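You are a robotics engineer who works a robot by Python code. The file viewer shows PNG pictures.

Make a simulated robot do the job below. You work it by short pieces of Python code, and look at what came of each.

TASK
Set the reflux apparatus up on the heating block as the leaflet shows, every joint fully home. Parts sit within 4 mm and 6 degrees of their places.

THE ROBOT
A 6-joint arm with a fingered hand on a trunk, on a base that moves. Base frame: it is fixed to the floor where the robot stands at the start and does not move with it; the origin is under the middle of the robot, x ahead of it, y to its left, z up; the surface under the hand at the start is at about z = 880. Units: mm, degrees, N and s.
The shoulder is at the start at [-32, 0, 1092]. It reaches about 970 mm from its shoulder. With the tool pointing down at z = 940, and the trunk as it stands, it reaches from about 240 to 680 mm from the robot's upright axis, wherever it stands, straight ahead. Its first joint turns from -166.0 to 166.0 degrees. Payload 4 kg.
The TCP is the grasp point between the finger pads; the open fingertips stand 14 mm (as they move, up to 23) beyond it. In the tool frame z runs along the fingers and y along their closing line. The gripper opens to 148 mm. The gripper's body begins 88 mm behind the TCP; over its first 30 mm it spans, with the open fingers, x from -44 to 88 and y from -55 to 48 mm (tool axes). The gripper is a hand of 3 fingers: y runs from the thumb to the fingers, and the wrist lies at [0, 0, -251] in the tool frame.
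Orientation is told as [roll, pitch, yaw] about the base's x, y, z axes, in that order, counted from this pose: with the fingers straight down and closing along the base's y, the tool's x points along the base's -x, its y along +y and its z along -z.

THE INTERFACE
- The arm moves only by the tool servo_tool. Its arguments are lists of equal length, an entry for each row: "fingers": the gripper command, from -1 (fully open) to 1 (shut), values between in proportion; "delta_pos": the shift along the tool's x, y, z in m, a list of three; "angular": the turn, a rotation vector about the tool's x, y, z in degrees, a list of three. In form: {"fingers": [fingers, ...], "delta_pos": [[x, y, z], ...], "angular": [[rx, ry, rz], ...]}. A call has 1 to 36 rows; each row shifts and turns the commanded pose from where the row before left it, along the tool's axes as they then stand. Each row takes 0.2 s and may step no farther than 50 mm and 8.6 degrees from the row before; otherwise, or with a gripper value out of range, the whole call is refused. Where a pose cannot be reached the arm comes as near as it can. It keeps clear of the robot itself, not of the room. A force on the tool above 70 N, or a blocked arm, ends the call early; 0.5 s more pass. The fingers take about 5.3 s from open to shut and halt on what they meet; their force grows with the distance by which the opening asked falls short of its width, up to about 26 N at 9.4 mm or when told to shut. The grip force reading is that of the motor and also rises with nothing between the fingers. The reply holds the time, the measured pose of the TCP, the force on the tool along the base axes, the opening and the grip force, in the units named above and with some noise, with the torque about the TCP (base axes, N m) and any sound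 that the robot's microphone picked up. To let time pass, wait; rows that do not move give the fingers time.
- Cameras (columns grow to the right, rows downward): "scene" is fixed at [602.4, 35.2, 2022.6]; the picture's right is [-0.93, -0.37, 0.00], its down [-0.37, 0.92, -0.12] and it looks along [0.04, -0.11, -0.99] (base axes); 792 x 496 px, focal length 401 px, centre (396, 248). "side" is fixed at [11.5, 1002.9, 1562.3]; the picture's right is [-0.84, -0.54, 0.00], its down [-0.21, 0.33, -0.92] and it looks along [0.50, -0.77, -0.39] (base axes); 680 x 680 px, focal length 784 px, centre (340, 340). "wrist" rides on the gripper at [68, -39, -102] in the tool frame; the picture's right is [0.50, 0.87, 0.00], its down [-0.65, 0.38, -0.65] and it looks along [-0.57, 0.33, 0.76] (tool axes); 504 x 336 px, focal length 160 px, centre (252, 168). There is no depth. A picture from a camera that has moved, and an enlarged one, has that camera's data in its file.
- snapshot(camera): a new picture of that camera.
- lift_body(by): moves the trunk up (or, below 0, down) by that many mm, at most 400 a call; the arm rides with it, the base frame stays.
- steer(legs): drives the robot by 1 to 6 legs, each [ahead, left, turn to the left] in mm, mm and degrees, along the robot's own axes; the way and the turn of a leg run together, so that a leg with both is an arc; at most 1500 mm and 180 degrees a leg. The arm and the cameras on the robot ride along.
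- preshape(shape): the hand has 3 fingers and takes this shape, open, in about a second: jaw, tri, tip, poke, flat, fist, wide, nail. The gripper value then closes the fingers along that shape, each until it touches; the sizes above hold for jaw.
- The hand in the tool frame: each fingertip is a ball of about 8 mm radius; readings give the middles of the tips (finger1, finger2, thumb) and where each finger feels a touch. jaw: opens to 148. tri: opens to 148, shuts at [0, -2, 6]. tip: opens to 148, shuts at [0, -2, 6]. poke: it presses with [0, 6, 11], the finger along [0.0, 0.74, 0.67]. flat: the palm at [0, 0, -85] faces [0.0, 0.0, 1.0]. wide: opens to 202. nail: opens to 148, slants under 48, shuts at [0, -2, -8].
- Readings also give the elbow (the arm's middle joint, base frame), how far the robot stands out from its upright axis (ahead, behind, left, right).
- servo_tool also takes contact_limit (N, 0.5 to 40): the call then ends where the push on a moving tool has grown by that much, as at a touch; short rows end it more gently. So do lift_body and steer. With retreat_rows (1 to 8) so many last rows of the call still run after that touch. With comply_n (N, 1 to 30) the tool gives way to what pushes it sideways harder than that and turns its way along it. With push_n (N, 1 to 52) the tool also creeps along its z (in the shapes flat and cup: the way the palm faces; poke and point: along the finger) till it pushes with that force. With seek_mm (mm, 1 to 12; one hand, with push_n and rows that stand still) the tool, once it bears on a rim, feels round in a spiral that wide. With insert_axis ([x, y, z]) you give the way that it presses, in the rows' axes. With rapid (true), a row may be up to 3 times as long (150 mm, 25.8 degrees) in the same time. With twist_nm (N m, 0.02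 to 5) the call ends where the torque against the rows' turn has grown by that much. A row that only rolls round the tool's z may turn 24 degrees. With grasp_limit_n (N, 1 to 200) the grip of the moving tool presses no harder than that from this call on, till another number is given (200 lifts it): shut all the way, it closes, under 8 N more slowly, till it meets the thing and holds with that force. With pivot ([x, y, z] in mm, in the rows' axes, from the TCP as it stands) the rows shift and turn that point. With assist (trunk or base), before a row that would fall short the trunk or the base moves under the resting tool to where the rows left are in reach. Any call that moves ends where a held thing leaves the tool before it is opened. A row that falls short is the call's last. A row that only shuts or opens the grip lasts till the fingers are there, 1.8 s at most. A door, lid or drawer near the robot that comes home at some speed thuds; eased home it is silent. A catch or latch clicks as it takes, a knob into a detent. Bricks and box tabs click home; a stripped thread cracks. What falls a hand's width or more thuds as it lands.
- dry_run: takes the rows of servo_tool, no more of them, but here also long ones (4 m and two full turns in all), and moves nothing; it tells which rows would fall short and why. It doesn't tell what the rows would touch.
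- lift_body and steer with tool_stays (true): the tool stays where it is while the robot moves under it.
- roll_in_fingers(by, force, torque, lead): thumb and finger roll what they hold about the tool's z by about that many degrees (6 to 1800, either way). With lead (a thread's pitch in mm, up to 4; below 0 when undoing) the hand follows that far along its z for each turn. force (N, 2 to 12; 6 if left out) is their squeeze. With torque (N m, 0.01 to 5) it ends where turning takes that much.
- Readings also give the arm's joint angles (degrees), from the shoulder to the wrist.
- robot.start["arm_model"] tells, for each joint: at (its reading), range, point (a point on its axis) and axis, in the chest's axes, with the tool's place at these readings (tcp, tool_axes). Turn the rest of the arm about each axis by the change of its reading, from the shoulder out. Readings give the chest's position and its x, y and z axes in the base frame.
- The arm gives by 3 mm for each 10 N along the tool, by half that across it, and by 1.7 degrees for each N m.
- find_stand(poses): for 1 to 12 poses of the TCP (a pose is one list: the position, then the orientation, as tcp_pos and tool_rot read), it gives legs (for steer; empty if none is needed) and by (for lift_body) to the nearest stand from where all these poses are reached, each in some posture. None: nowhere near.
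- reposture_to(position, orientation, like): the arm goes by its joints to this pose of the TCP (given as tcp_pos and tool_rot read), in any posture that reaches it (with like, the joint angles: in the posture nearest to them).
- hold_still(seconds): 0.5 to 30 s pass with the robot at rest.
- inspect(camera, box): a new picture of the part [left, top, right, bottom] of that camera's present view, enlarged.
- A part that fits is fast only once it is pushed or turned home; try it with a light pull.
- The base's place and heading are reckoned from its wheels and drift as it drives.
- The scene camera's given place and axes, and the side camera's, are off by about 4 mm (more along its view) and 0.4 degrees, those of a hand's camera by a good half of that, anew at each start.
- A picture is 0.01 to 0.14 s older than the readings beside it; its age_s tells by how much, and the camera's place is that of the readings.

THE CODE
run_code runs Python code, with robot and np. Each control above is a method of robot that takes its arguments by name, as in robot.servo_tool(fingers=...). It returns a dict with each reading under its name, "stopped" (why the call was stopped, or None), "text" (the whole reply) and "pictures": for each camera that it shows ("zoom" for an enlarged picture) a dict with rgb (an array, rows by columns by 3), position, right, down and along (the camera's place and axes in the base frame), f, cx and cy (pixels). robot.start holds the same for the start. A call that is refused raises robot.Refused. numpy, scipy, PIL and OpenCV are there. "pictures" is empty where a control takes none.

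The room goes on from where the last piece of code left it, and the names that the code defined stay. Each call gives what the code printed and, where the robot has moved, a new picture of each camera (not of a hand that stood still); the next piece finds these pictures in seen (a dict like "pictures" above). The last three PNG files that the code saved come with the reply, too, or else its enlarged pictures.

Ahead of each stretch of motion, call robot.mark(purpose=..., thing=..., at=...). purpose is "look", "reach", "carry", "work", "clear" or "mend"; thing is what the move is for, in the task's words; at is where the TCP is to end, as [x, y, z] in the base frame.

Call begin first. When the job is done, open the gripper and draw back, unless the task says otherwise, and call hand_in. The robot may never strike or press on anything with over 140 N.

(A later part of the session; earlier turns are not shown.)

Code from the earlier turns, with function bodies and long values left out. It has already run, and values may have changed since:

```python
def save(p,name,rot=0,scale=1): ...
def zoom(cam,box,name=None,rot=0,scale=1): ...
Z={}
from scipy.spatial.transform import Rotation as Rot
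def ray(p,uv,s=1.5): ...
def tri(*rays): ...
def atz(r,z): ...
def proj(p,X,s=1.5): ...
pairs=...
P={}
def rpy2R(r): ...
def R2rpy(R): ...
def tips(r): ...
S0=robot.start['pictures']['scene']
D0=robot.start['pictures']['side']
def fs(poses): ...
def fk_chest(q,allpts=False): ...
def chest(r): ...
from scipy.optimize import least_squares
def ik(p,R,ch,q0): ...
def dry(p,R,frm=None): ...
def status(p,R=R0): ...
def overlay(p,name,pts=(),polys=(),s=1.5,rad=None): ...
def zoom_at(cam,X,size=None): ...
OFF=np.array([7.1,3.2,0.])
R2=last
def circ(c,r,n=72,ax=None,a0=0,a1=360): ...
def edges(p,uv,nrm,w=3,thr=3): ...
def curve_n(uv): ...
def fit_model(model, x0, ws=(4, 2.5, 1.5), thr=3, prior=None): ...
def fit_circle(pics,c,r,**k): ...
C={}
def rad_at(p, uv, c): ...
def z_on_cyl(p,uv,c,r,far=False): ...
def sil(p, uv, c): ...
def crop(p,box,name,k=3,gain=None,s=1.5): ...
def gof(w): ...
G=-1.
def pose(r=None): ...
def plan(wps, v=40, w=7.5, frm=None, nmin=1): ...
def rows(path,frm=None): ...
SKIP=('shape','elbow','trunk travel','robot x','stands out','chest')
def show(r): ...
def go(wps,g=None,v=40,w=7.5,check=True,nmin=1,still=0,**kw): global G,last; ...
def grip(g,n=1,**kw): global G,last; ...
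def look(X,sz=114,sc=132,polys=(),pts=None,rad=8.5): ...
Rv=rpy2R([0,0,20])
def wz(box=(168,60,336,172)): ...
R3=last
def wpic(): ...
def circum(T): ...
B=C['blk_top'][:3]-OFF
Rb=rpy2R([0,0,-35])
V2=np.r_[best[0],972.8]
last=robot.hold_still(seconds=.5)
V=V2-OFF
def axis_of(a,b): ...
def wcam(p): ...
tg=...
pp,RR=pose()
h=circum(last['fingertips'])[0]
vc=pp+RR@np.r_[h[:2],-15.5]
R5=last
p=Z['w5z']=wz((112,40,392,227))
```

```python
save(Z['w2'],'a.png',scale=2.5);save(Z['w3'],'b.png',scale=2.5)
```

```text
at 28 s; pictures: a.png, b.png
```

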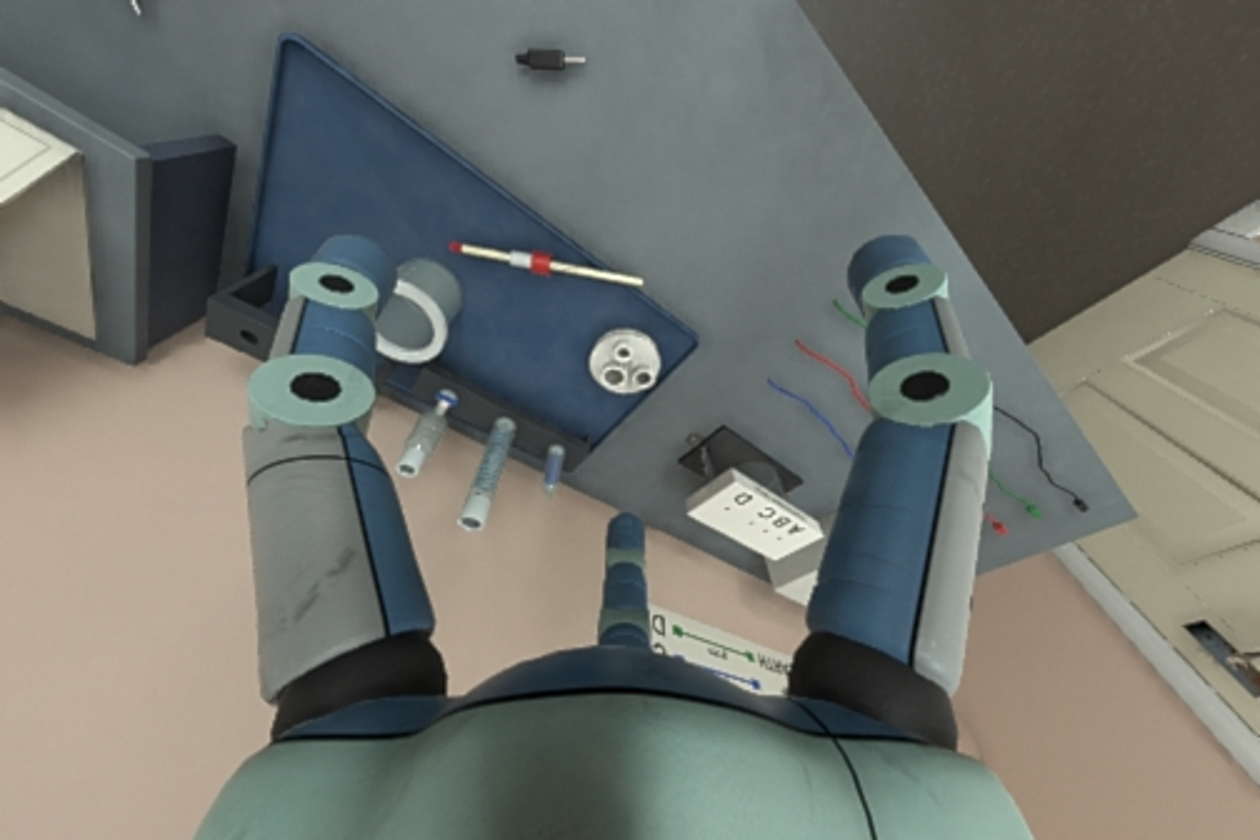

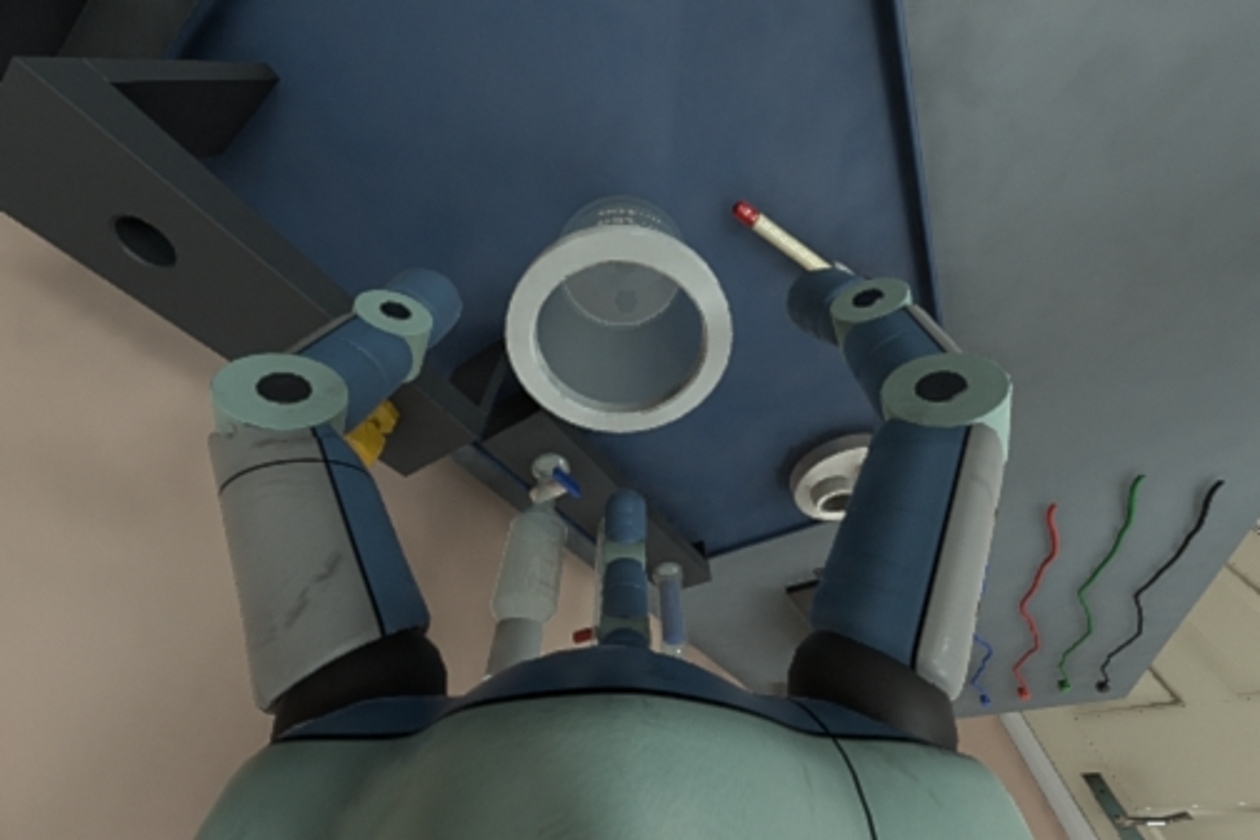

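```python
Z['D0']=D0;Z['S0']=S0
OBS=[]  # (point, picture key, uv, scale, sigma px at that scale)
for k,(a,b) in pairs.items():
    if k in C:
        OBS+=[(k,a[0],proj(Z[a[0]],fit_model(lambda x:[(Z[a[0]],circ([x[0],x[1],C[k][2]],x[2]))],C[k][[0,1,3]])[0].tolist()[:2]+[C[k][2]]),1.5,.7),
              (k,b[0],proj(Z[b[0]],fit_model(lambda x:[(Z[b[0]],circ([x[0],x[1],C[k][2]],x[2]))],C[k][[0,1,3]])[0].tolist()[:2]+[C[k][2]]),1.5,.7)]
    else: OBS+=[(k,a[0],a[1],1.5,1.5),(k,b[0],b[1],1.5,1.5)]
OBS+=[('g_cone','blk_sc',(922,76),1.5,1.5),('g_cone','w5b',(835,335),2,3),('g_cone','D0',(517,384.3),1,.7),('g_cone','h5_sd',(959,820),1.5,2),
('k_cone','lid_sc',(1135,225),1.5,1.5),('k_cone','w5c',(490,365),2,3),('k_cone','w2',(516,59),2.5,1.5),
('k_pin','lid_sc',(1152,379),1.5,1.5),('k_pin','w5c',(755,249),2,3),('k_pin','w2',(585,60),2.5,1.5)]
for k,uv in dict(th_end=(942,59),th_coltop=(714,112),lid_big=(868,222),lid_mid=(950,203),lid_sml=(905,186),con_top=(789,619),fun_top=(609,548),dry_top=(800,472),con_bot=(594,346),dry_bot=(696,349),hole=(266,410),r2_c3=(206,423)).items(): OBS.append((k,'w5a',uv,2,2))
for k,uv in dict(th_end=(643,282),th_bulb=(450,246),lid_big=(614,376),lid_mid=(643,379),lid_sml=(624,352),con_top=(471,522),fun_top=(408,469),hole=(249,337),r2_c3=(207,315)).items(): OBS.append((k,'w2',uv,2.5,1.3))
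for k,uv in dict(th_bulb=(738,208),hole=(145,241),r2_c3=(15,57),r2_c1=(408,475),r2_c2=(477,438),dry_bot=(668,571)).items(): OBS.append((k,'w3',uv,2.5,1.5))
OBS.append(('ves_top','w3z',proj(Z['w3z'],[823.73,77.82,969.9]),1.5,1))
x,e,n=fit_model(lambda x:[(Z['w5z'],circ(x,54.4,a0=85,a1=265))],B+[0,-6,-3],ws=(8,4,2,1.5));print('blk in wrist',x,e,n)
OBS.append(('blk_top','w5z',proj(Z['w5z'],x),1.5,1.5))
TIPO=[(R2,0,'h2_sd',(770,887)),(R2,1,'h2_sd',(140,732)),(R2,2,'h2_sd',(846,623)),(R2,2,'h2_sc',(685,76)),(R2,0,'h2_sc',(757,631)),
(R3,0,'h3_sd',(702,607)),(R3,1,'h3_sd',(208,553)),(R3,2,'h3_sd',(601,402)),(R5,0,'h5_sd',(490,441)),(R5,1,'h5_sd',(338,340)),(R5,2,'h5_sd',(681,345))]
def kind(p):
    pos=np.array(p['position'])
    return 0 if np.allclose(pos,S0['position']) else 1 if np.allclose(pos,D0['position']) else 2
def adj(p,c,ex=None):
    A=np.array([p['right'],p['down'],p['along']]).T;u,_,vt=np.linalg.svd(A);A=u@vt
    q=dict(p);k=kind(p);d=c[6*k:6*k+6]+(0 if ex is None else ex)
    q['position']=p['position']+(A@d[:3] if k==2 else d[:3])
    A=A@Rot.from_rotvec(d[3:],degrees=True).as_matrix()
    q['right'],q['down'],q['along']=A.T;return q
def bundle():
    names=sorted({o[0] for o in OBS})
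    X0=np.array([tri(*[ray(Z[o[1]],o[2],o[3]) for o in OBS if o[0]==k])[0] for k in names])-OFF
    wp=sorted({tuple(np.round(Z[o[1]]['position']/5)) for o in OBS if kind(Z[o[1]])==2})
    def f(x,det=False):
        c=x[:18];E=x[18:18+6*len(wp)].reshape(-1,6);X=dict(zip(names,x[18+6*len(wp):].reshape(-1,3)))
        cams={k:adj(Z[k],c,E[wp.index(tuple(np.round(Z[k]['position']/5)))] if kind(Z[k])==2 else None) for k in {o[1] for o in OBS}|{t[2] for t in TIPO}}
        r=[(proj(cams[o[1]],X[o[0]],o[3])-o[2])/o[4] for o in OBS]
        rt=[(proj(cams[k],tips(R)[i])-uv)/3.5 for R,i,k,uv in TIPO]
        if det: return r,rt,X,E
        pr=[(c[0:3]+[5,0,0])/6,c[3:6]/.4,(c[6:9]+[5,0,0])/6,c[9:12]/.4,c[12:15]/2.5,c[15:18]/.25,(E/[.5,.5,.5,.08,.08,.08]).ravel(),
            (X['con_top']-X['con_bot'])[:2]/.5,[(X['dry_bot'][2]-X['r1_c'][2])/.4,(X['g_cone'][2]-X['k_cone'][2])/.3,(X['r2_c1'][2]-X['r2_c3'][2])/.3]]
        return np.concatenate(r+rt+pr)
    s=least_squares(f,np.r_[-OFF,0,0,0,-OFF,np.zeros(9+6*len(wp)),X0.ravel()],loss='soft_l1',f_scale=2)
    r,rt,X,E=f(s.x,True)
    print('rms',np.sqrt(np.mean(np.square(r))),[(o[0],o[1],np.round(a,1)) for o,a in zip(OBS,r) if abs(a).max()>2]);print(np.array(rt).T);print(s.x[:18].reshape(3,6));print(E)
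    return s.x[:18],X
CAL,W=bundle()
for k in W: print(k,W[k],(C[k][:3] if k in C else P.get(k,W[k]))-W[k])
```

```text
blk in wrist [ 524.14 -200.58  966.39] 0.2926731111613181 54
rms 1.7202656618596124 [('ves_top', 'ves_sc', array([-2.4,  0.2])), ('th_coltop', 'w5a', array([-2.1,  0.4])), ('r2_c3', 'w5a', array([  9.1, -14.1])), ('r2_c3', 'w2', array([  0.4, -13.3]))]
[[ 0.4   0.38  0.27  0.19 -0.42 -1.23  0.45 -1.05  0.08  0.47 -0.57]
 [ 0.16 -0.04  0.22  0.5   0.42 -0.52 -0.72  0.18 -0.17  0.31  0.34]]
[[-5.78 -0.18  0.78  0.21  0.1  -0.25]
 [-3.93 -2.75  2.1  -0.11  0.14 -0.14]
 [ 2.86  0.21 -2.56  0.06  0.1   0.12]]
[[ 0.3  -0.13  0.12 -0.04  0.05 -0.  ]
 [ 0.14 -0.35 -0.3   0.06 -0.01  0.1 ]
 [-0.35  0.53  0.08 -0.01 -0.03 -0.08]]
blk_top [ 524.2  -196.57  963.15] [6.01 5.53 0.89]
con_bot [942.11 215.52 926.15] [7.34 3.5  0.91]
con_top [ 942.23  215.5  1081.6 ] [7.35 2.7  0.58]
dry_bot [952.92 294.44 926.15] [7.65 3.34 0.76]
dry_top [ 953.22  294.51 1009.53] [7.62 3.26 0.85]
fun_top [ 931.5   136.4  1049.69] [6.72 2.81 1.17]
g_cone [ 457.79 -330.47  886.63] [0. 0. 0.]
hole [906.22 -46.68 975.93] [6.42 4.03 1.33]
k_cone [586.43  96.89 886.63] [0. 0. 0.]
k_pin [558.42 147.69 887.25] [0. 0. 0.]
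lid_big [802.81 306.56 922.29] [7.54 3.71 0.61]
lid_c [788.68 313.96 908.08] [7.59 3.83 0.6 ]
lid_mid [786.65 339.15 922.29] [7.53 3.6  0.49]
lid_sml [767.29 299.84 922.29] [7.33 3.82 0.65]
r1_c [901.33 100.28 925.99] [7.04 3.66 0.84]
r1_foot [902.05 105.79 886.53] [7.01 3.91 1.13]
r2_c1 [946.25  63.56 975.73] [7.1  3.32 0.88]
r2_c2 [897.39  70.24 975.83] [6.71 3.73 0.98]
r2_c3 [877.32 -77.67 975.86] [5.84 4.53 1.47]
r2_foot [897.3  70.2 886.4] [6.76 3.94 1.18]
r2_foot2 [877.72 -71.96 886.57] [6.23 4.45 1.49]
stp_top [ 917.21   32.46 1001.25] [6.71 3.59 0.98]
th_bulb [757.7   89.52 896.46] [7.03 4.18 0.82]
th_coltop [722.91 187.74 898.23] [7.67 3.53 0.18]
th_end [690.57 280.95 898.88] [7.35 4.09 0.53]
ves_top [820.77  78.65 972.13] [6.9  3.66 0.66]
at 28 s; pictures: none, as the robot has not moved
```

```python
OBS=[o for o in OBS if not(o[0]=='r2_c3' and o[1] in('w5a','w2'))]
CAL,W=bundle()
for k in W: print(k,W[k])
def A_(p): return adj(p,CAL)
def look(X,sz=114,sc=132,wbox=(112,40,392,227)):
    X=np.array(X)+OFF
    return A_(zoom_at('side',X,sz)),A_(zoom_at('scene',X,sc)),A_(wz(wbox))
def draw(pics,polys=(),pts=None,rad=8):
    T=tips(last) if pts is None else pts
    for p,n,s in zip(pics,'abc',(1.5,1.5,2)):
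        overlay(p,n+'.png',T,polys(p) if callable(polys) else polys,s=s,rad=rad)
def silh(p,c,ax,r,t0,t1,n=15):
    # the two silhouette lines of a cylinder
    ax=np.array(ax);d=p['position']-c;d=d-ax*(d@ax);D=np.linalg.norm(d);d/=D;s=np.cross(ax,d);k=r/D
    return [np.array([c+ax*t+r*(k*d+sg*np.sqrt(1-k*k)*s) for t in np.linspace(t0,t1,n)]) for sg in (1,-1)]
pics=[A_(Z[k]) for k in ('h5_sd','h5_sc','w5z')]
def mv(x):
    c=x[:3];ax=axis_of(*x[3:5]);a,b,w=pics
    return [(a,circ(c,42.7,ax=ax)),(w,circ(c,42.7,ax=ax)),(b,circ(c,42.7,20,ax=ax,a0=20,a1=100)),(a,circ(c-ax*83.5,35.3,20,ax=ax,a0=50,a1=180)),(w,circ(c-ax*83,35.5,20,ax=ax,a0=130,a1=220))]+[(a,L) for L in silh(a,c,ax,36,-78,-22)]
x,e,n=fit_model(mv,np.r_[vc+[2.5,0,-1.5],1.5,1],ws=(6,4,2.5,1.5));print(x,e,n)
draw(pics,lambda p:[L for q,L in mv(x) if q is p]+[circ(W['blk_top'],54.4)])
ax=axis_of(*x[3:5]);bot=x[:3]-83.5*ax;print('bottom',bot,'well',W['blk_top'])
```

```text
rms 0.5172567514255145 [('ves_top', 'ves_sc', array([-2.3,  0.2])), ('th_coltop', 'w5a', array([-2. ,  0.3]))]
[[ 0.4   0.33  0.27  0.2  -0.37 -1.24  0.41 -1.07  0.14  0.52 -0.51]
 [ 0.24  0.01  0.23  0.46  0.45 -0.5  -0.69  0.17 -0.22  0.25  0.27]]
[[-6.08  0.21  0.51  0.23  0.09 -0.24]
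 [-3.73 -2.99  2.22 -0.12  0.14 -0.13]
 [ 2.81  0.1  -2.53  0.02  0.09  0.09]]
[[ 0.26 -0.1   0.06 -0.05  0.04  0.02]
 [ 0.16 -0.32 -0.31  0.07  0.    0.05]
 [-0.32  0.44  0.15 -0.02 -0.03 -0.06]]
blk_top [ 524.25 -196.56  963.09]
con_bot [942.15 215.42 926.15]
con_top [ 942.22  215.43 1081.62]
dry_bot [953.01 294.31 926.13]
dry_top [ 953.25  294.4  1009.55]
fun_top [ 931.5   136.34 1049.7 ]
g_cone [ 457.86 -330.55  886.53]
hole [906.25 -46.69 975.9 ]
k_cone [586.64  96.79 886.53]
k_pin [558.62 147.61 887.05]
lid_big [802.92 306.43 922.27]
lid_c [788.79 313.83 908.06]
lid_mid [786.77 339.02 922.26]
lid_sml [767.41 299.71 922.26]
r1_c [901.38 100.2  925.96]
r1_foot [902.13 105.68 886.47]
r2_c1 [946.29  63.49 975.69]
r2_c2 [897.41  70.18 975.8 ]
r2_c3 [877.12 -77.55 975.81]
r2_foot [897.38  70.1  886.34]
r2_foot2 [877.8  -72.05 886.48]
stp_top [ 917.23   32.4  1001.22]
th_bulb [757.8   89.44 896.43]
th_coltop [723.03 187.62 898.18]
th_end [690.73 280.79 898.82]
ves_top [820.8   78.59 972.11]
[ 525.83 -189.64 1059.2     1.29    1.04] 0.490670762802364 198
bottom [ 523.95 -191.16  975.73] well [ 524.25 -196.56  963.09]
at 28 s; pictures: a.png, b.png, c.png
```

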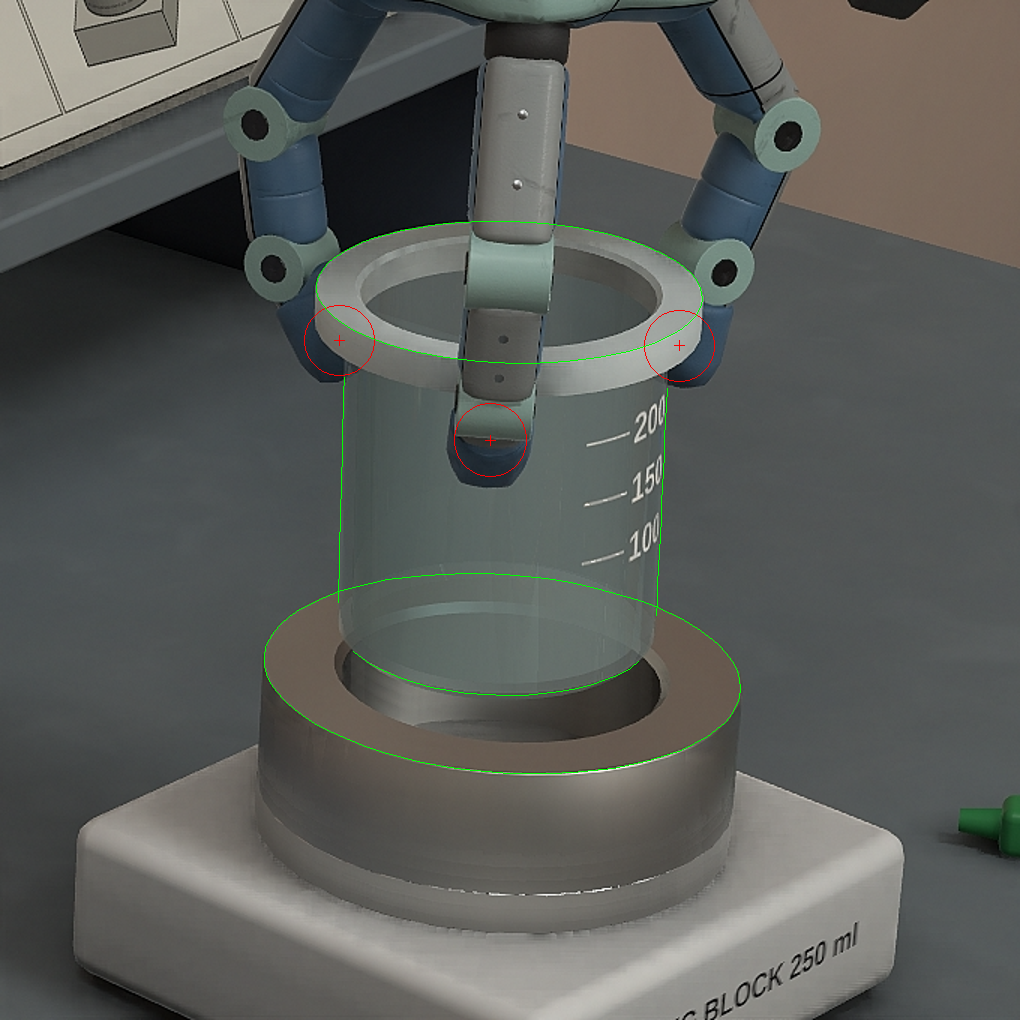

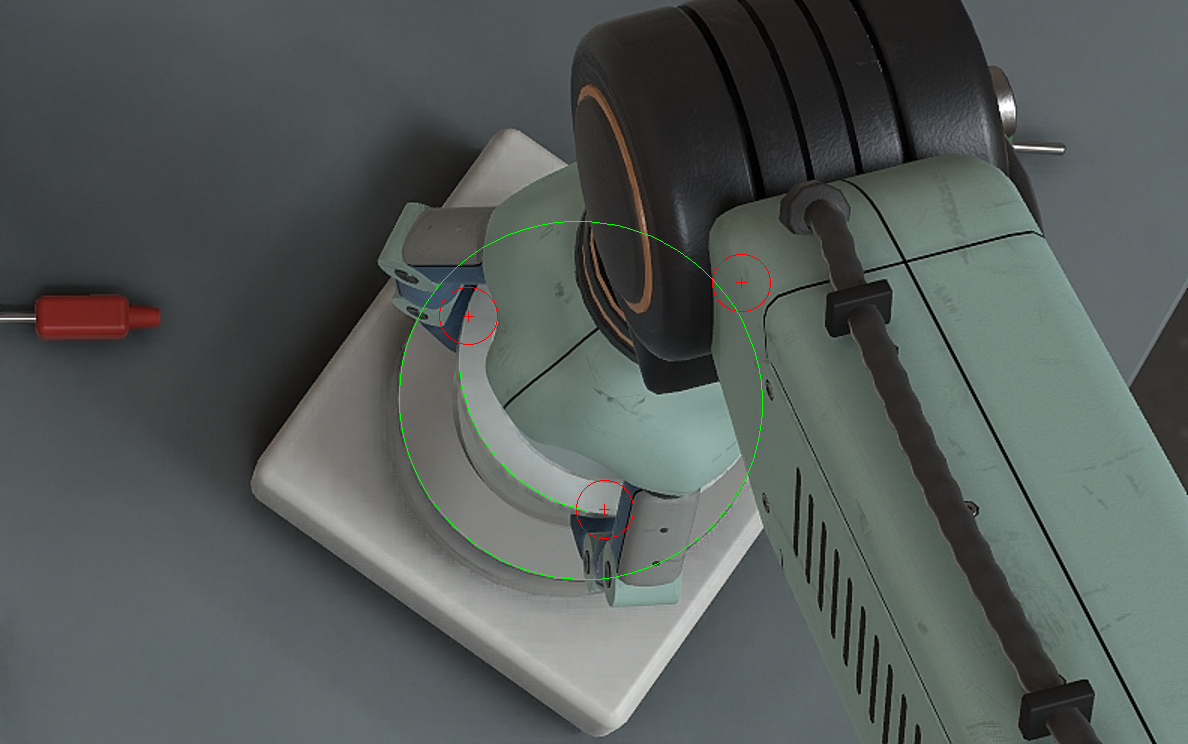

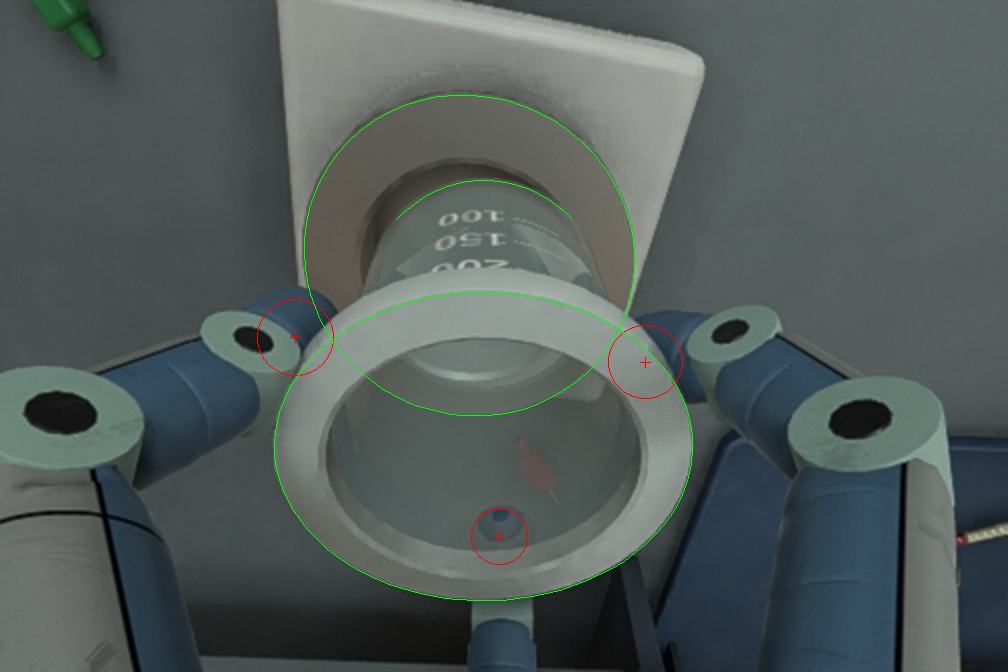

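```python
def align(pt,ax,to,yaw=0,frm=None):
    # tool pose that brings the held point pt to `to` with the axis upright
    pp,RR=frm or pose();w=np.cross(ax,[0,0,1.]);s=np.linalg.norm(w)
    Q=Rot.from_euler('z',yaw,degrees=True).as_matrix()@Rot.from_rotvec(w/max(s,1e-9)*np.arctan2(s,ax[2])).as_matrix()
    return np.array(to,float)+Q@(pp-pt),Q@RR
B=W['blk_top']
p1,Q1=align(bot,ax,[B[0],B[1],969])
go([(p1,Q1)],v=5)
go([(p1-[0,0,40],Q1)],v=4,contact_limit=8)
print(p1,R2rpy(Q1))
pics=look([B[0],B[1],990],130);draw(pics,[circ([B[0],B[1],1019],42.7)])
```

```text
time_s: 29.6 | tcp_pos: [523.0, -195.2, 1036.6] | tool_rot: [1.6, -0.6, -34.8] | ft_force: [-0.3, 0.0, -2.2] | wrist_torque: [0.03, -0.01, 0.02] | grip_width: 69.2 | finger_force: 14.5 | fingertips: [[31.8, 21.0, 5.3], [-33.5, 22.2, 5.6], [-0.4, -46.8, 5.2]] | touch: [[28.3, 19.2, 5.0], [-30.0, 20.2, 4.1], [-0.6, -44.5, -8.8]] | joint angles: [52.8, 35.2, 0.0, 84.9, 5.5, 57.5, -111.0] | joints allow a turn about the tool's z of: [280.0, -60.0]
time_s: 32.3 | tcp_pos: [524.7, -196.9, 1003.9] | tool_rot: [1.6, -0.6, -34.8] | ft_force: [-1.0, -0.6, 5.5] | wrist_torque: [0.13, 0.01, 0.03] | grip_width: 69.2 | finger_force: 13.6 | fingertips: [[32.1, 22.2, 5.2], [-33.3, 23.7, 5.8], [-0.3, -45.2, 6.3]] | touch: [[28.1, 19.9, 6.2], [-28.4, 19.5, 5.2], [-1.6, -44.0, -9.4]] | joint angles: [52.5, 38.2, 0.0, 86.0, 5.8, 53.6, -111.2] | joints allow a turn about the tool's z of: [280.0, -60.0]
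[ 524.86 -195.74 1037.33] [  1.69  -0.46 -34.91]
at 32 s; pictures: scene, wrist, side, a.png, b.png, c.png
```

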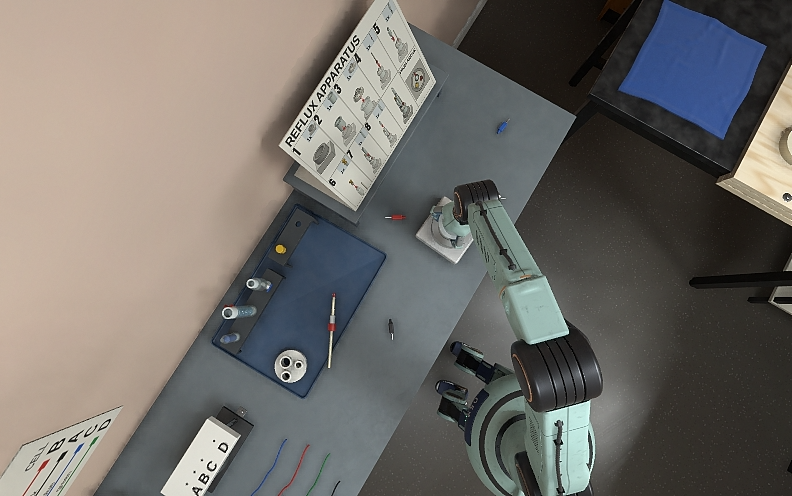

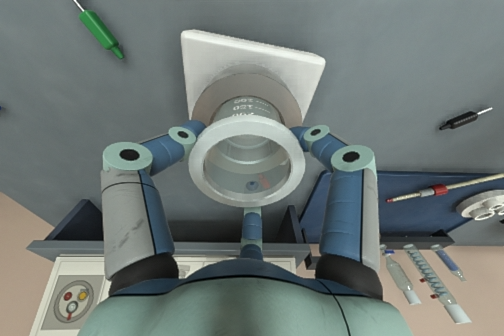

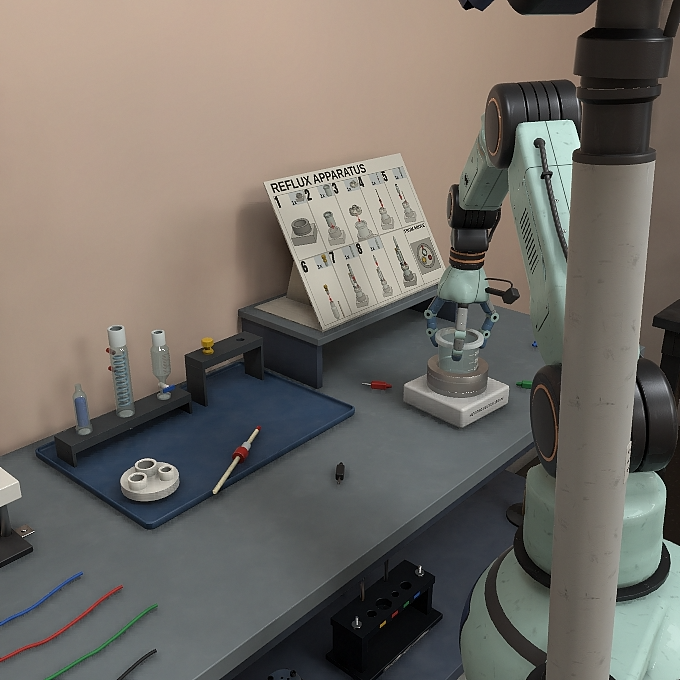

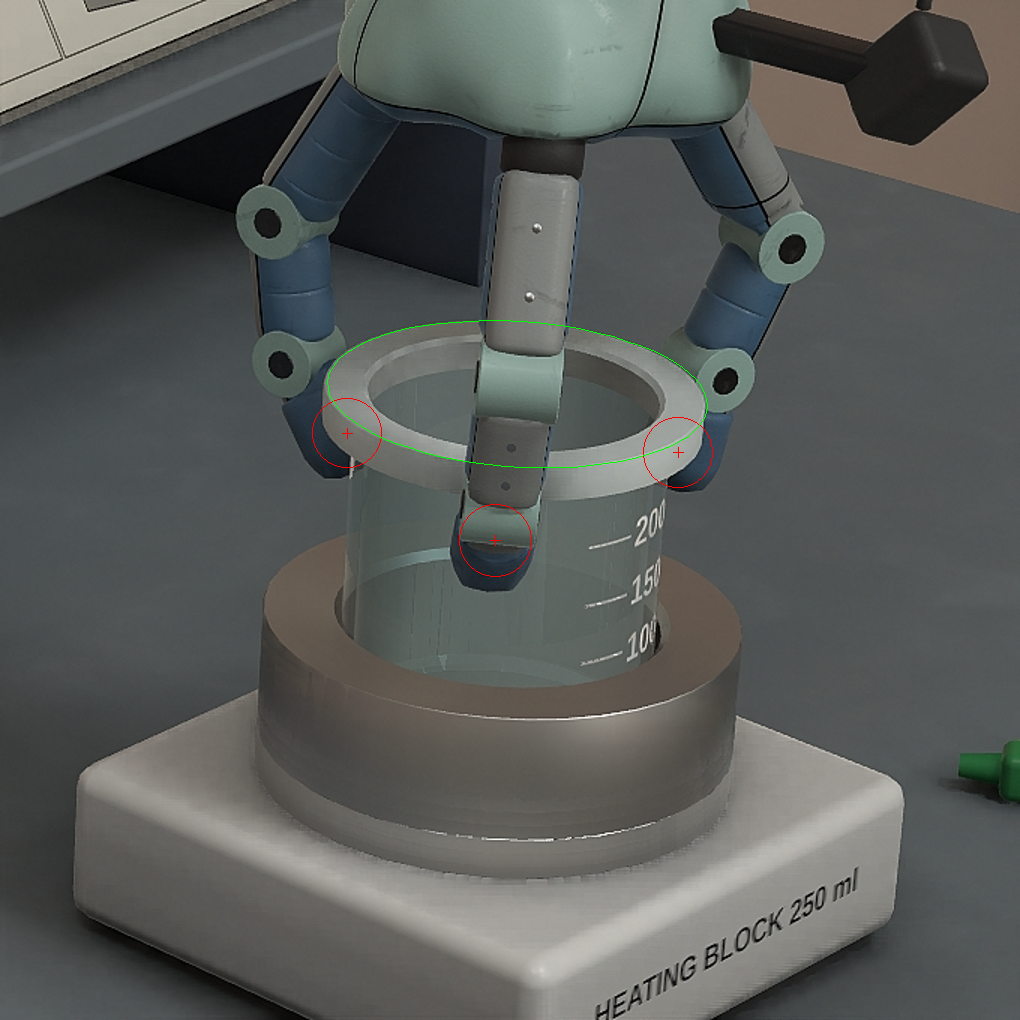

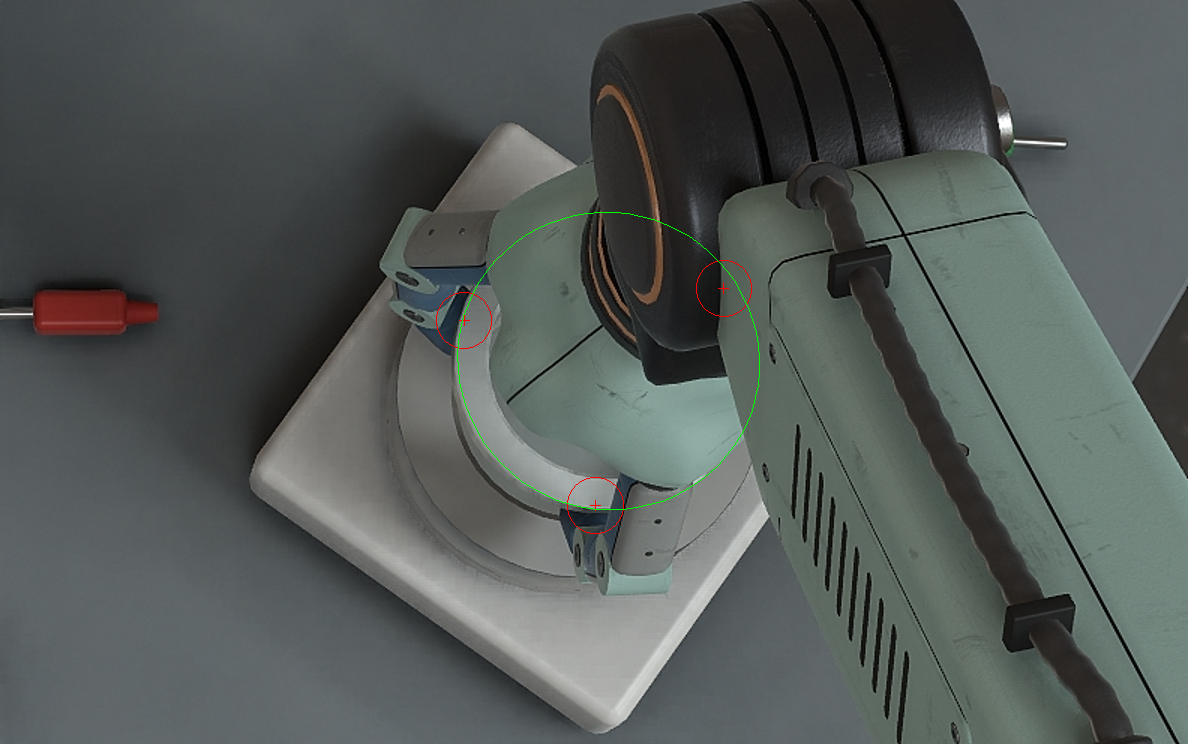

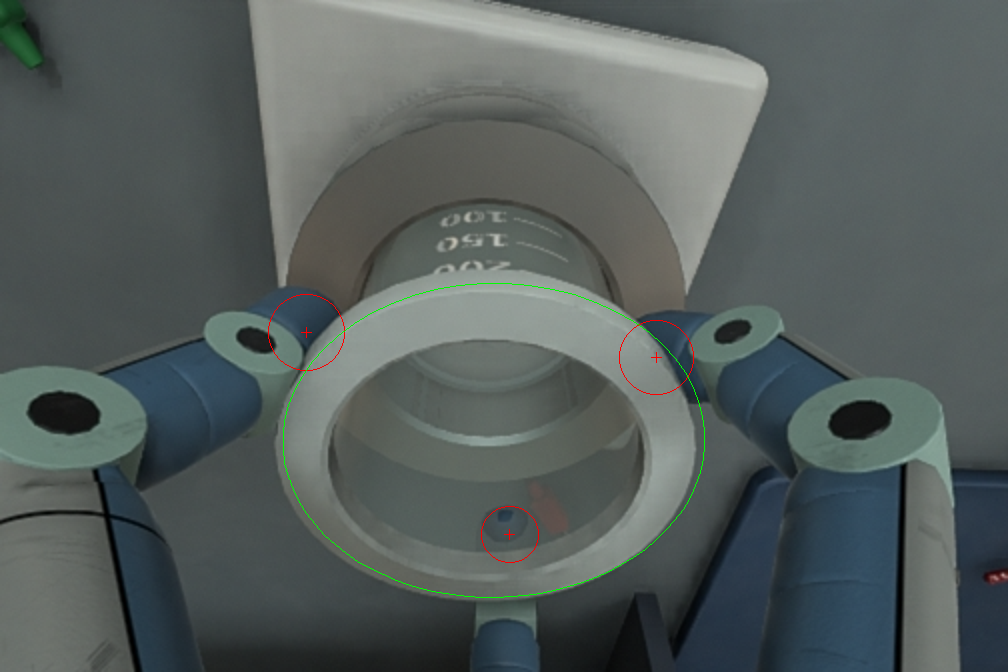

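```python
print(last['stopped']);print(last['text']);print([k for k in last])
```

```text
None
time_s: 32.3
tcp_pos: [524.7, -196.9, 1003.9]
tool_rot: [1.6, -0.6, -34.8]
ft_force: [-1.0, -0.6, 5.5]
wrist_torque: [0.13, 0.01, 0.03]
grip_width: 69.2
finger_force: 13.6
shape: jaw
fingertips: [[32.1, 22.2, 5.2], [-33.3, 23.7, 5.8], [-0.3, -45.2, 6.3]]
touch: [[28.1, 19.9, 6.2], [-28.4, 19.5, 5.2], [-1.6, -44.0, -9.4]]
joint angles: [52.5, 38.2, 0.0, 86.0, 5.8, 53.6, -111.2]
elbow: [344.3, 42.6, 1426.1]
joints allow a turn about the tool's z of: [280.0, -60.0]
trunk travel left (down, up): [-316.0, 1.0]
robot x, y, heading: [174.1, 250.7, -0.2]
stands out: [426.0, 260.0, 351.0, 518.0]
chest position: [138.5, 251.2, 1171.3]
chest axes: [[0.9977, -0.0031, -0.0676], [0.0031, 1.0, -0.0003], [0.0676, 0.0001, 0.9977]]
['stopped', 'text', 'time_s', 'tcp_pos', 'tool_rot', 'ft_force', 'wrist_torque', 'grip_width', 'finger_force', 'shape', 'fingertips', 'touch', 'joint angles', 'elbow', "joints allow a turn about the tool's z of", 'trunk travel left (down, up)', 'robot x, y, heading', 'stands out', 'chest position', 'chest axes', 'pictures']
at 32 s; pictures: none, as the robot has not moved
```

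```python
robot.mark(purpose='work',thing='reaction vessel',at=[B[0],B[1],1002])
grip(1,6,push_n=15)
pp,RR=pose()
pics=look([B[0],B[1],990],130)
print(fit_model(lambda x:[(pics[0],circ([x[0],B[1],x[1]],42.7))],[B[0],1019]))
```

```text
time_s: 33.7 | tcp_pos: [524.4, -195.3, 1003.1] | tool_rot: [1.8, -0.8, -34.9] | ft_force: [-1.1, 0.2, 13.5] | mean force: [-0.67, 0.28, 11.25] | wrist_torque: [0.21, -0.05, 0.06] | grip_width: 69.1 | finger_force: 14.0 | fingertips: [[31.8, 22.0, 5.5], [-33.5, 22.5, 5.2], [0.4, -45.1, 5.3]] | touch: [[27.7, 18.8, 5.0], [-28.8, 19.8, 4.9], [-1.1, -43.9, -10.0]] | joint angles: [52.6, 38.3, 0.0, 86.0, 6.2, 53.4, -111.6] | joints allow a turn about the tool's z of: [280.0, -60.0]
(array([ 524.98, 1018.84]), 0.250873660946983, 59)
at 34 s; pictures: scene, wrist, side, 207_zoom.png, 208_zoom.png, 209_zoom.png
```

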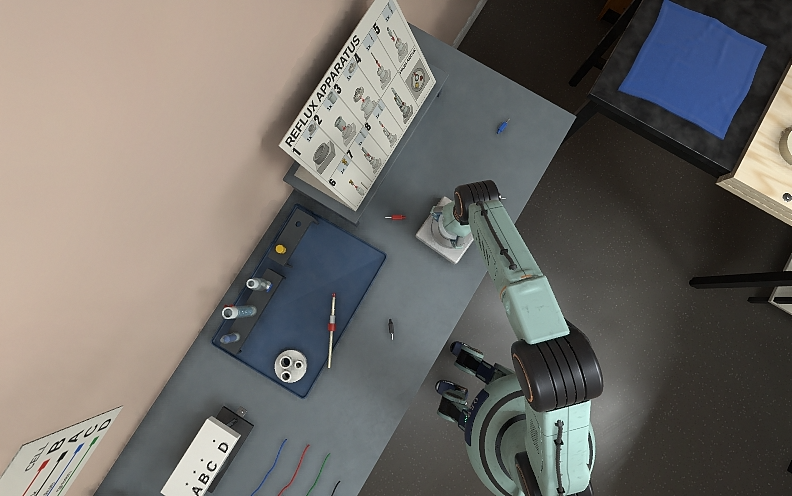

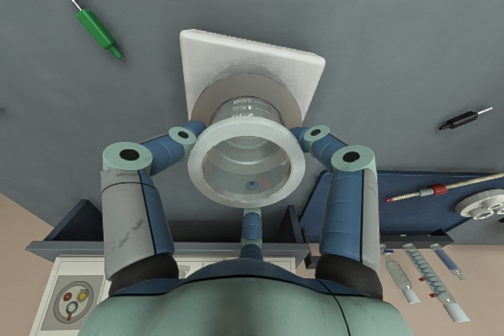

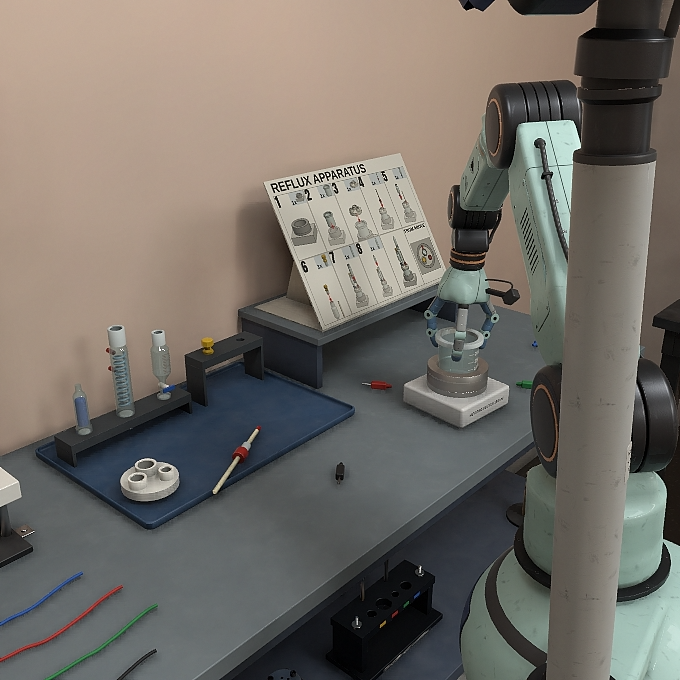

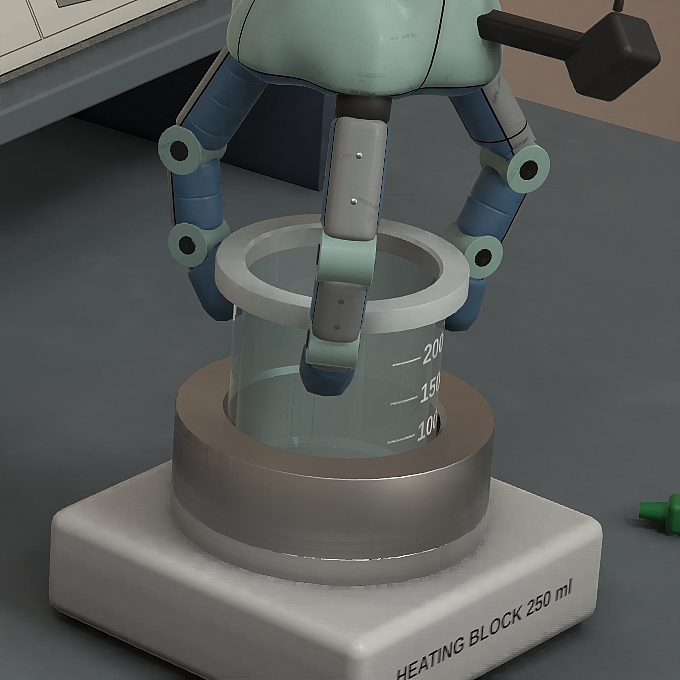

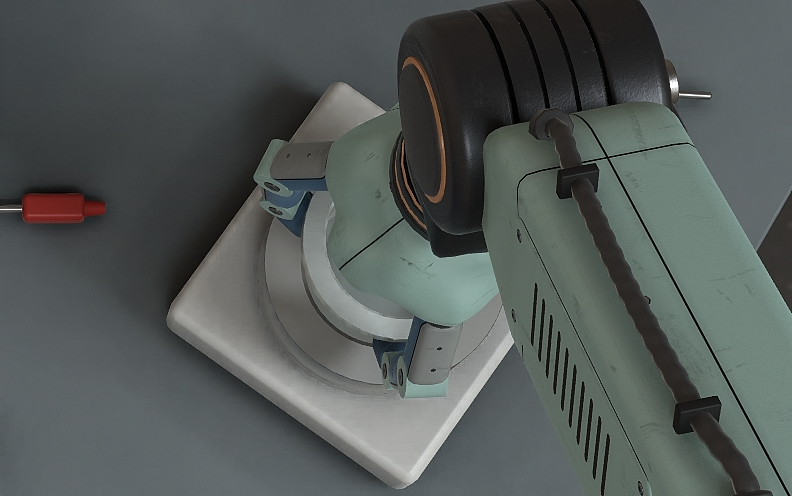

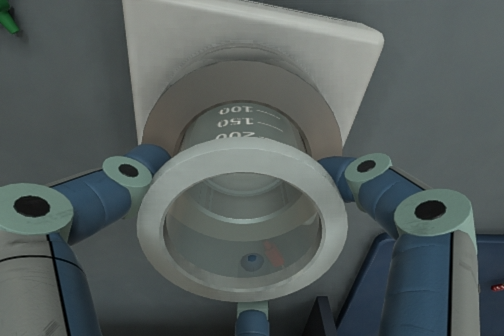

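```python
def step(dw,still=2,n=1,g=None,rot=(0,0,0),**kw):
    global last,G
    pp,RR=pose();d=(RR.T@np.array(dw,float)/1000/n).tolist();a=(RR.T@np.array(rot,float)/n).tolist()
    if g is not None: G=g
    last=robot.servo_tool(fingers=[G]*(n+still),delta_pos=[d]*n+[[0,0,0]]*still,angular=[a]*n+[[0,0,0]]*still,**kw);brief(last);return last
KNOWN=SKIP+('time_s','tcp_pos','tool_rot','ft_force','mean force','wrist_torque','grip_width','finger_force','fingertips','touch','joint')
def brief(r): print(r['time_s'],r['tcp_pos'],r['tool_rot'],'F',r.get('mean force',r['ft_force']),'M',r['wrist_torque'],'w',r['grip_width'],r['finger_force'],[l for l in r['text'].split('\n') if not l.startswith(KNOWN)])
def Fz(): return last.get('mean force',last['ft_force'])[2]
z0=last['tcp_pos'][2]
step([0,0,5])
for i in range(4):
    if Fz()<-3.5 or last['tcp_pos'][2]>z0+4: break
    step([0,0,2.5])
a=A_(zoom_at('side',[B[0],B[1],990]+OFF));print(fit_model(lambda x:[(a,circ([x[0],B[1],x[1]],42.7))],[B[0],1019+max(0,last['tcp_pos'][2]-1004.5)],ws=(8,4,2)))
overlay(a,'a.png',[],[circ([B[0],B[1],1019],42.7)],s=1)
```

```text
34.4 [526.0, -195.9, 1001.6] [1.7, -0.4, -34.8] F [-2.11, 0.49, 4.53] M [0.19, 0.01, 0.02] w 69.4 13.8 []
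35.1 [525.9, -196.2, 1001.7] [1.7, -0.4, -34.8] F [-1.87, 1.13, 2.81] M [0.17, -0.03, -0.01] w 69.4 14.2 []
35.8 [525.6, -197.4, 1004.5] [1.5, -0.3, -34.9] F [-0.87, 1.23, -2.14] M [0.13, 0.08, 0.0] w 69.4 13.9 []
36.5 [526.0, -196.6, 1007.5] [1.5, -0.4, -34.9] F [-1.5, 1.23, -2.34] M [0.09, 0.11, 0.0] w 69.4 13.8 []
(array([ 525.81, 1022.8 ]), 0.5662546732425832, 47)
at 37 s; pictures: scene, wrist, side, a.png
```

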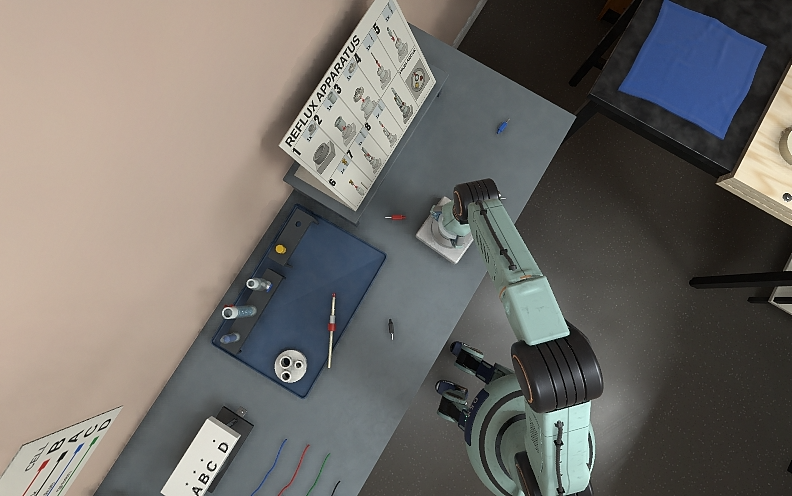

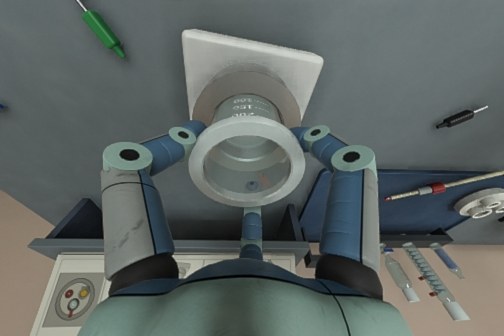

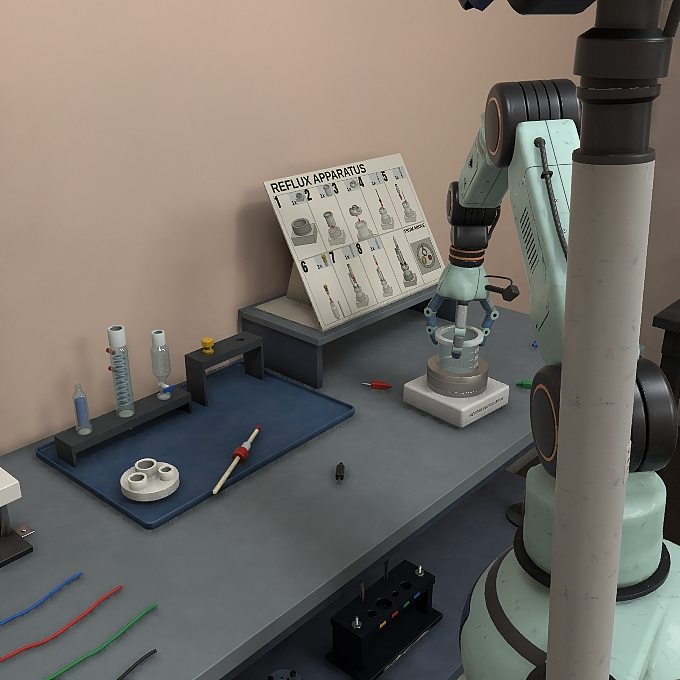

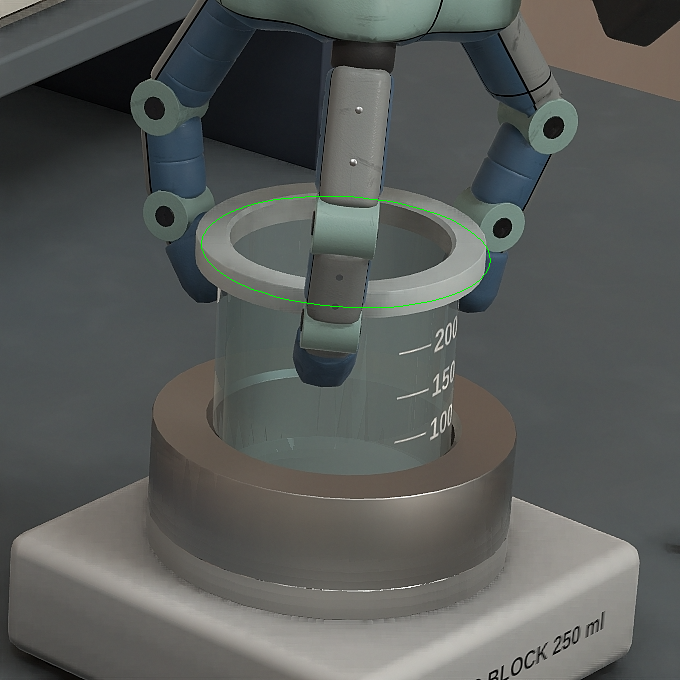

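```python
step([-1,0.5,-7],still=0,n=2)
grip(1,6,push_n=18)
robot.mark(purpose='clear',thing='reaction vessel',at=[B[0],B[1],1050])
step([0,0,6],still=0,n=1)
grip(gof(106))
L0=W['lid_c'];Rl=rpy2R([0,0,-8])
tg=L0-Rl@np.array([0,-3,0])
assert last['grip_width']>98
robot.mark(purpose='reach',thing='three-neck lid',at=[tg[0],tg[1],905])
pp,RR=pose()
go([(pp+[0,0,48],RR),([600,-50,1065],rpy2R([0,0,-27])),([tg[0]-12,tg[1]-25,990],rpy2R([0,0,-9])),([tg[0],tg[1],935],Rl)],g=gof(104))
pics=look(L0+[0,0,20],130,wbox=(126,50,378,218))
def lidm(x,pics):
    c=x[:3];Q=Rot.from_euler('ZYX',[x[3],x[4],x[5]],degrees=True).as_matrix();ax=Q[:,2];o=[]
    for p in pics:
        o+=[(p,circ(c,42.85,ax=ax))]+[(p,circ(c+Q@np.array(d),r,40,ax=ax)) for d,r in zip(NK,(16.05,13.53,11.02))]
    return o
Ql=Rot.from_euler('z',np.degrees(np.arctan2(*(W['lid_mid']-W['lid_sml'])[1::-1]))-90,degrees=True);yl=Ql.as_euler('xyz',degrees=True)[2]
NK=[Ql.inv().apply(W[k]-L0) for k in ('lid_big','lid_mid','lid_sml')];print(yl,NK)
x,e,n=fit_model(lambda x:lidm(np.r_[x,yl,0,0],pics[2:]),L0,ws=(8,5,3,1.5));print('lid by wrist',x,e,n,L0)
draw(pics,lambda p:[L for q,L in lidm(np.r_[L0,yl,0,0],[p])])
```

```text
37.2 [525.0, -196.2, 1002.7] [1.6, -0.7, -34.9] F [0.0, -1.0, 2.9] M [0.1, -0.02, 0.02] w 69.4 14.2 []
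time_s: 38.6 | tcp_pos: [524.5, -195.0, 1000.9] | tool_rot: [1.8, -0.9, -34.9] | ft_force: [-0.2, 0.4, 15.2] | mean force: [-0.6, -0.75, 12.78] | wrist_torque: [0.21, -0.14, -0.02] | grip_width: 69.6 | finger_force: 14.1 | fingertips: [[31.8, 22.0, 5.5], [-33.1, 21.7, 4.7], [0.4, -45.1, 5.3]] | touch: [[27.1, 18.8, 5.5], [-29.0, 20.4, 5.2], [-1.2, -44.5, -10.3]] | joint angles: [52.6, 38.3, 0.0, 86.2, 6.4, 53.1, -111.6] | joints allow a turn about the tool's z of: [280.0, -60.0]
39.1 [524.3, -197.2, 1002.2] [1.7, -0.7, -35.0] F [0.4, -0.5, 4.0] M [0.15, -0.11, 0.03] w 69.5 14.4 []
time_s: 41.4 | tcp_pos: [524.6, -197.0, 1002.7] | tool_rot: [1.7, -0.7, -35.0] | ft_force: [1.1, -0.4, -0.2] | mean force: [-0.23, -0.07, -0.01] | wrist_torque: [0.03, -0.03, -0.01] | grip_width: 103.5 | finger_force: 0.1 | fingertips: [[52.6, 31.1, 5.3], [-52.4, 31.5, 5.7], [0.8, -60.8, 6.1]] | joint angles: [52.5, 38.0, 0.0, 86.4, 6.2, 53.3, -111.4] | joints allow a turn about the tool's z of: [280.0, -60.0]
time_s: 45.6 | tcp_pos: [788.8, 318.5, 930.0] | tool_rot: [0.2, 0.3, -8.3] | ft_force: [-0.5, 0.0, -0.5] | wrist_torque: [-0.02, -0.01, -0.01] | grip_width: 104.5 | finger_force: 0.1 | fingertips: [[51.8, 30.1, 6.0], [-50.8, 30.0, 5.6], [0.5, -59.9, 6.2]] | joint angles: [-6.3, 50.4, 0.0, 72.4, -0.2, 53.7, -75.5] | joints allow a turn about the tool's z of: [240.0, -90.0]
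-26.228481811798087 [array([15.94, -0.4 , 14.21]), array([-12.94,  21.7 ,  14.2 ]), array([-12.94, -22.11,  14.2 ])]
lid by wrist [789.92 314.09 907.79] 0.2549971723219846 176 [788.79 313.83 908.06]
at 46 s; pictures: scene, wrist, side, a.png, b.png, c.png
```

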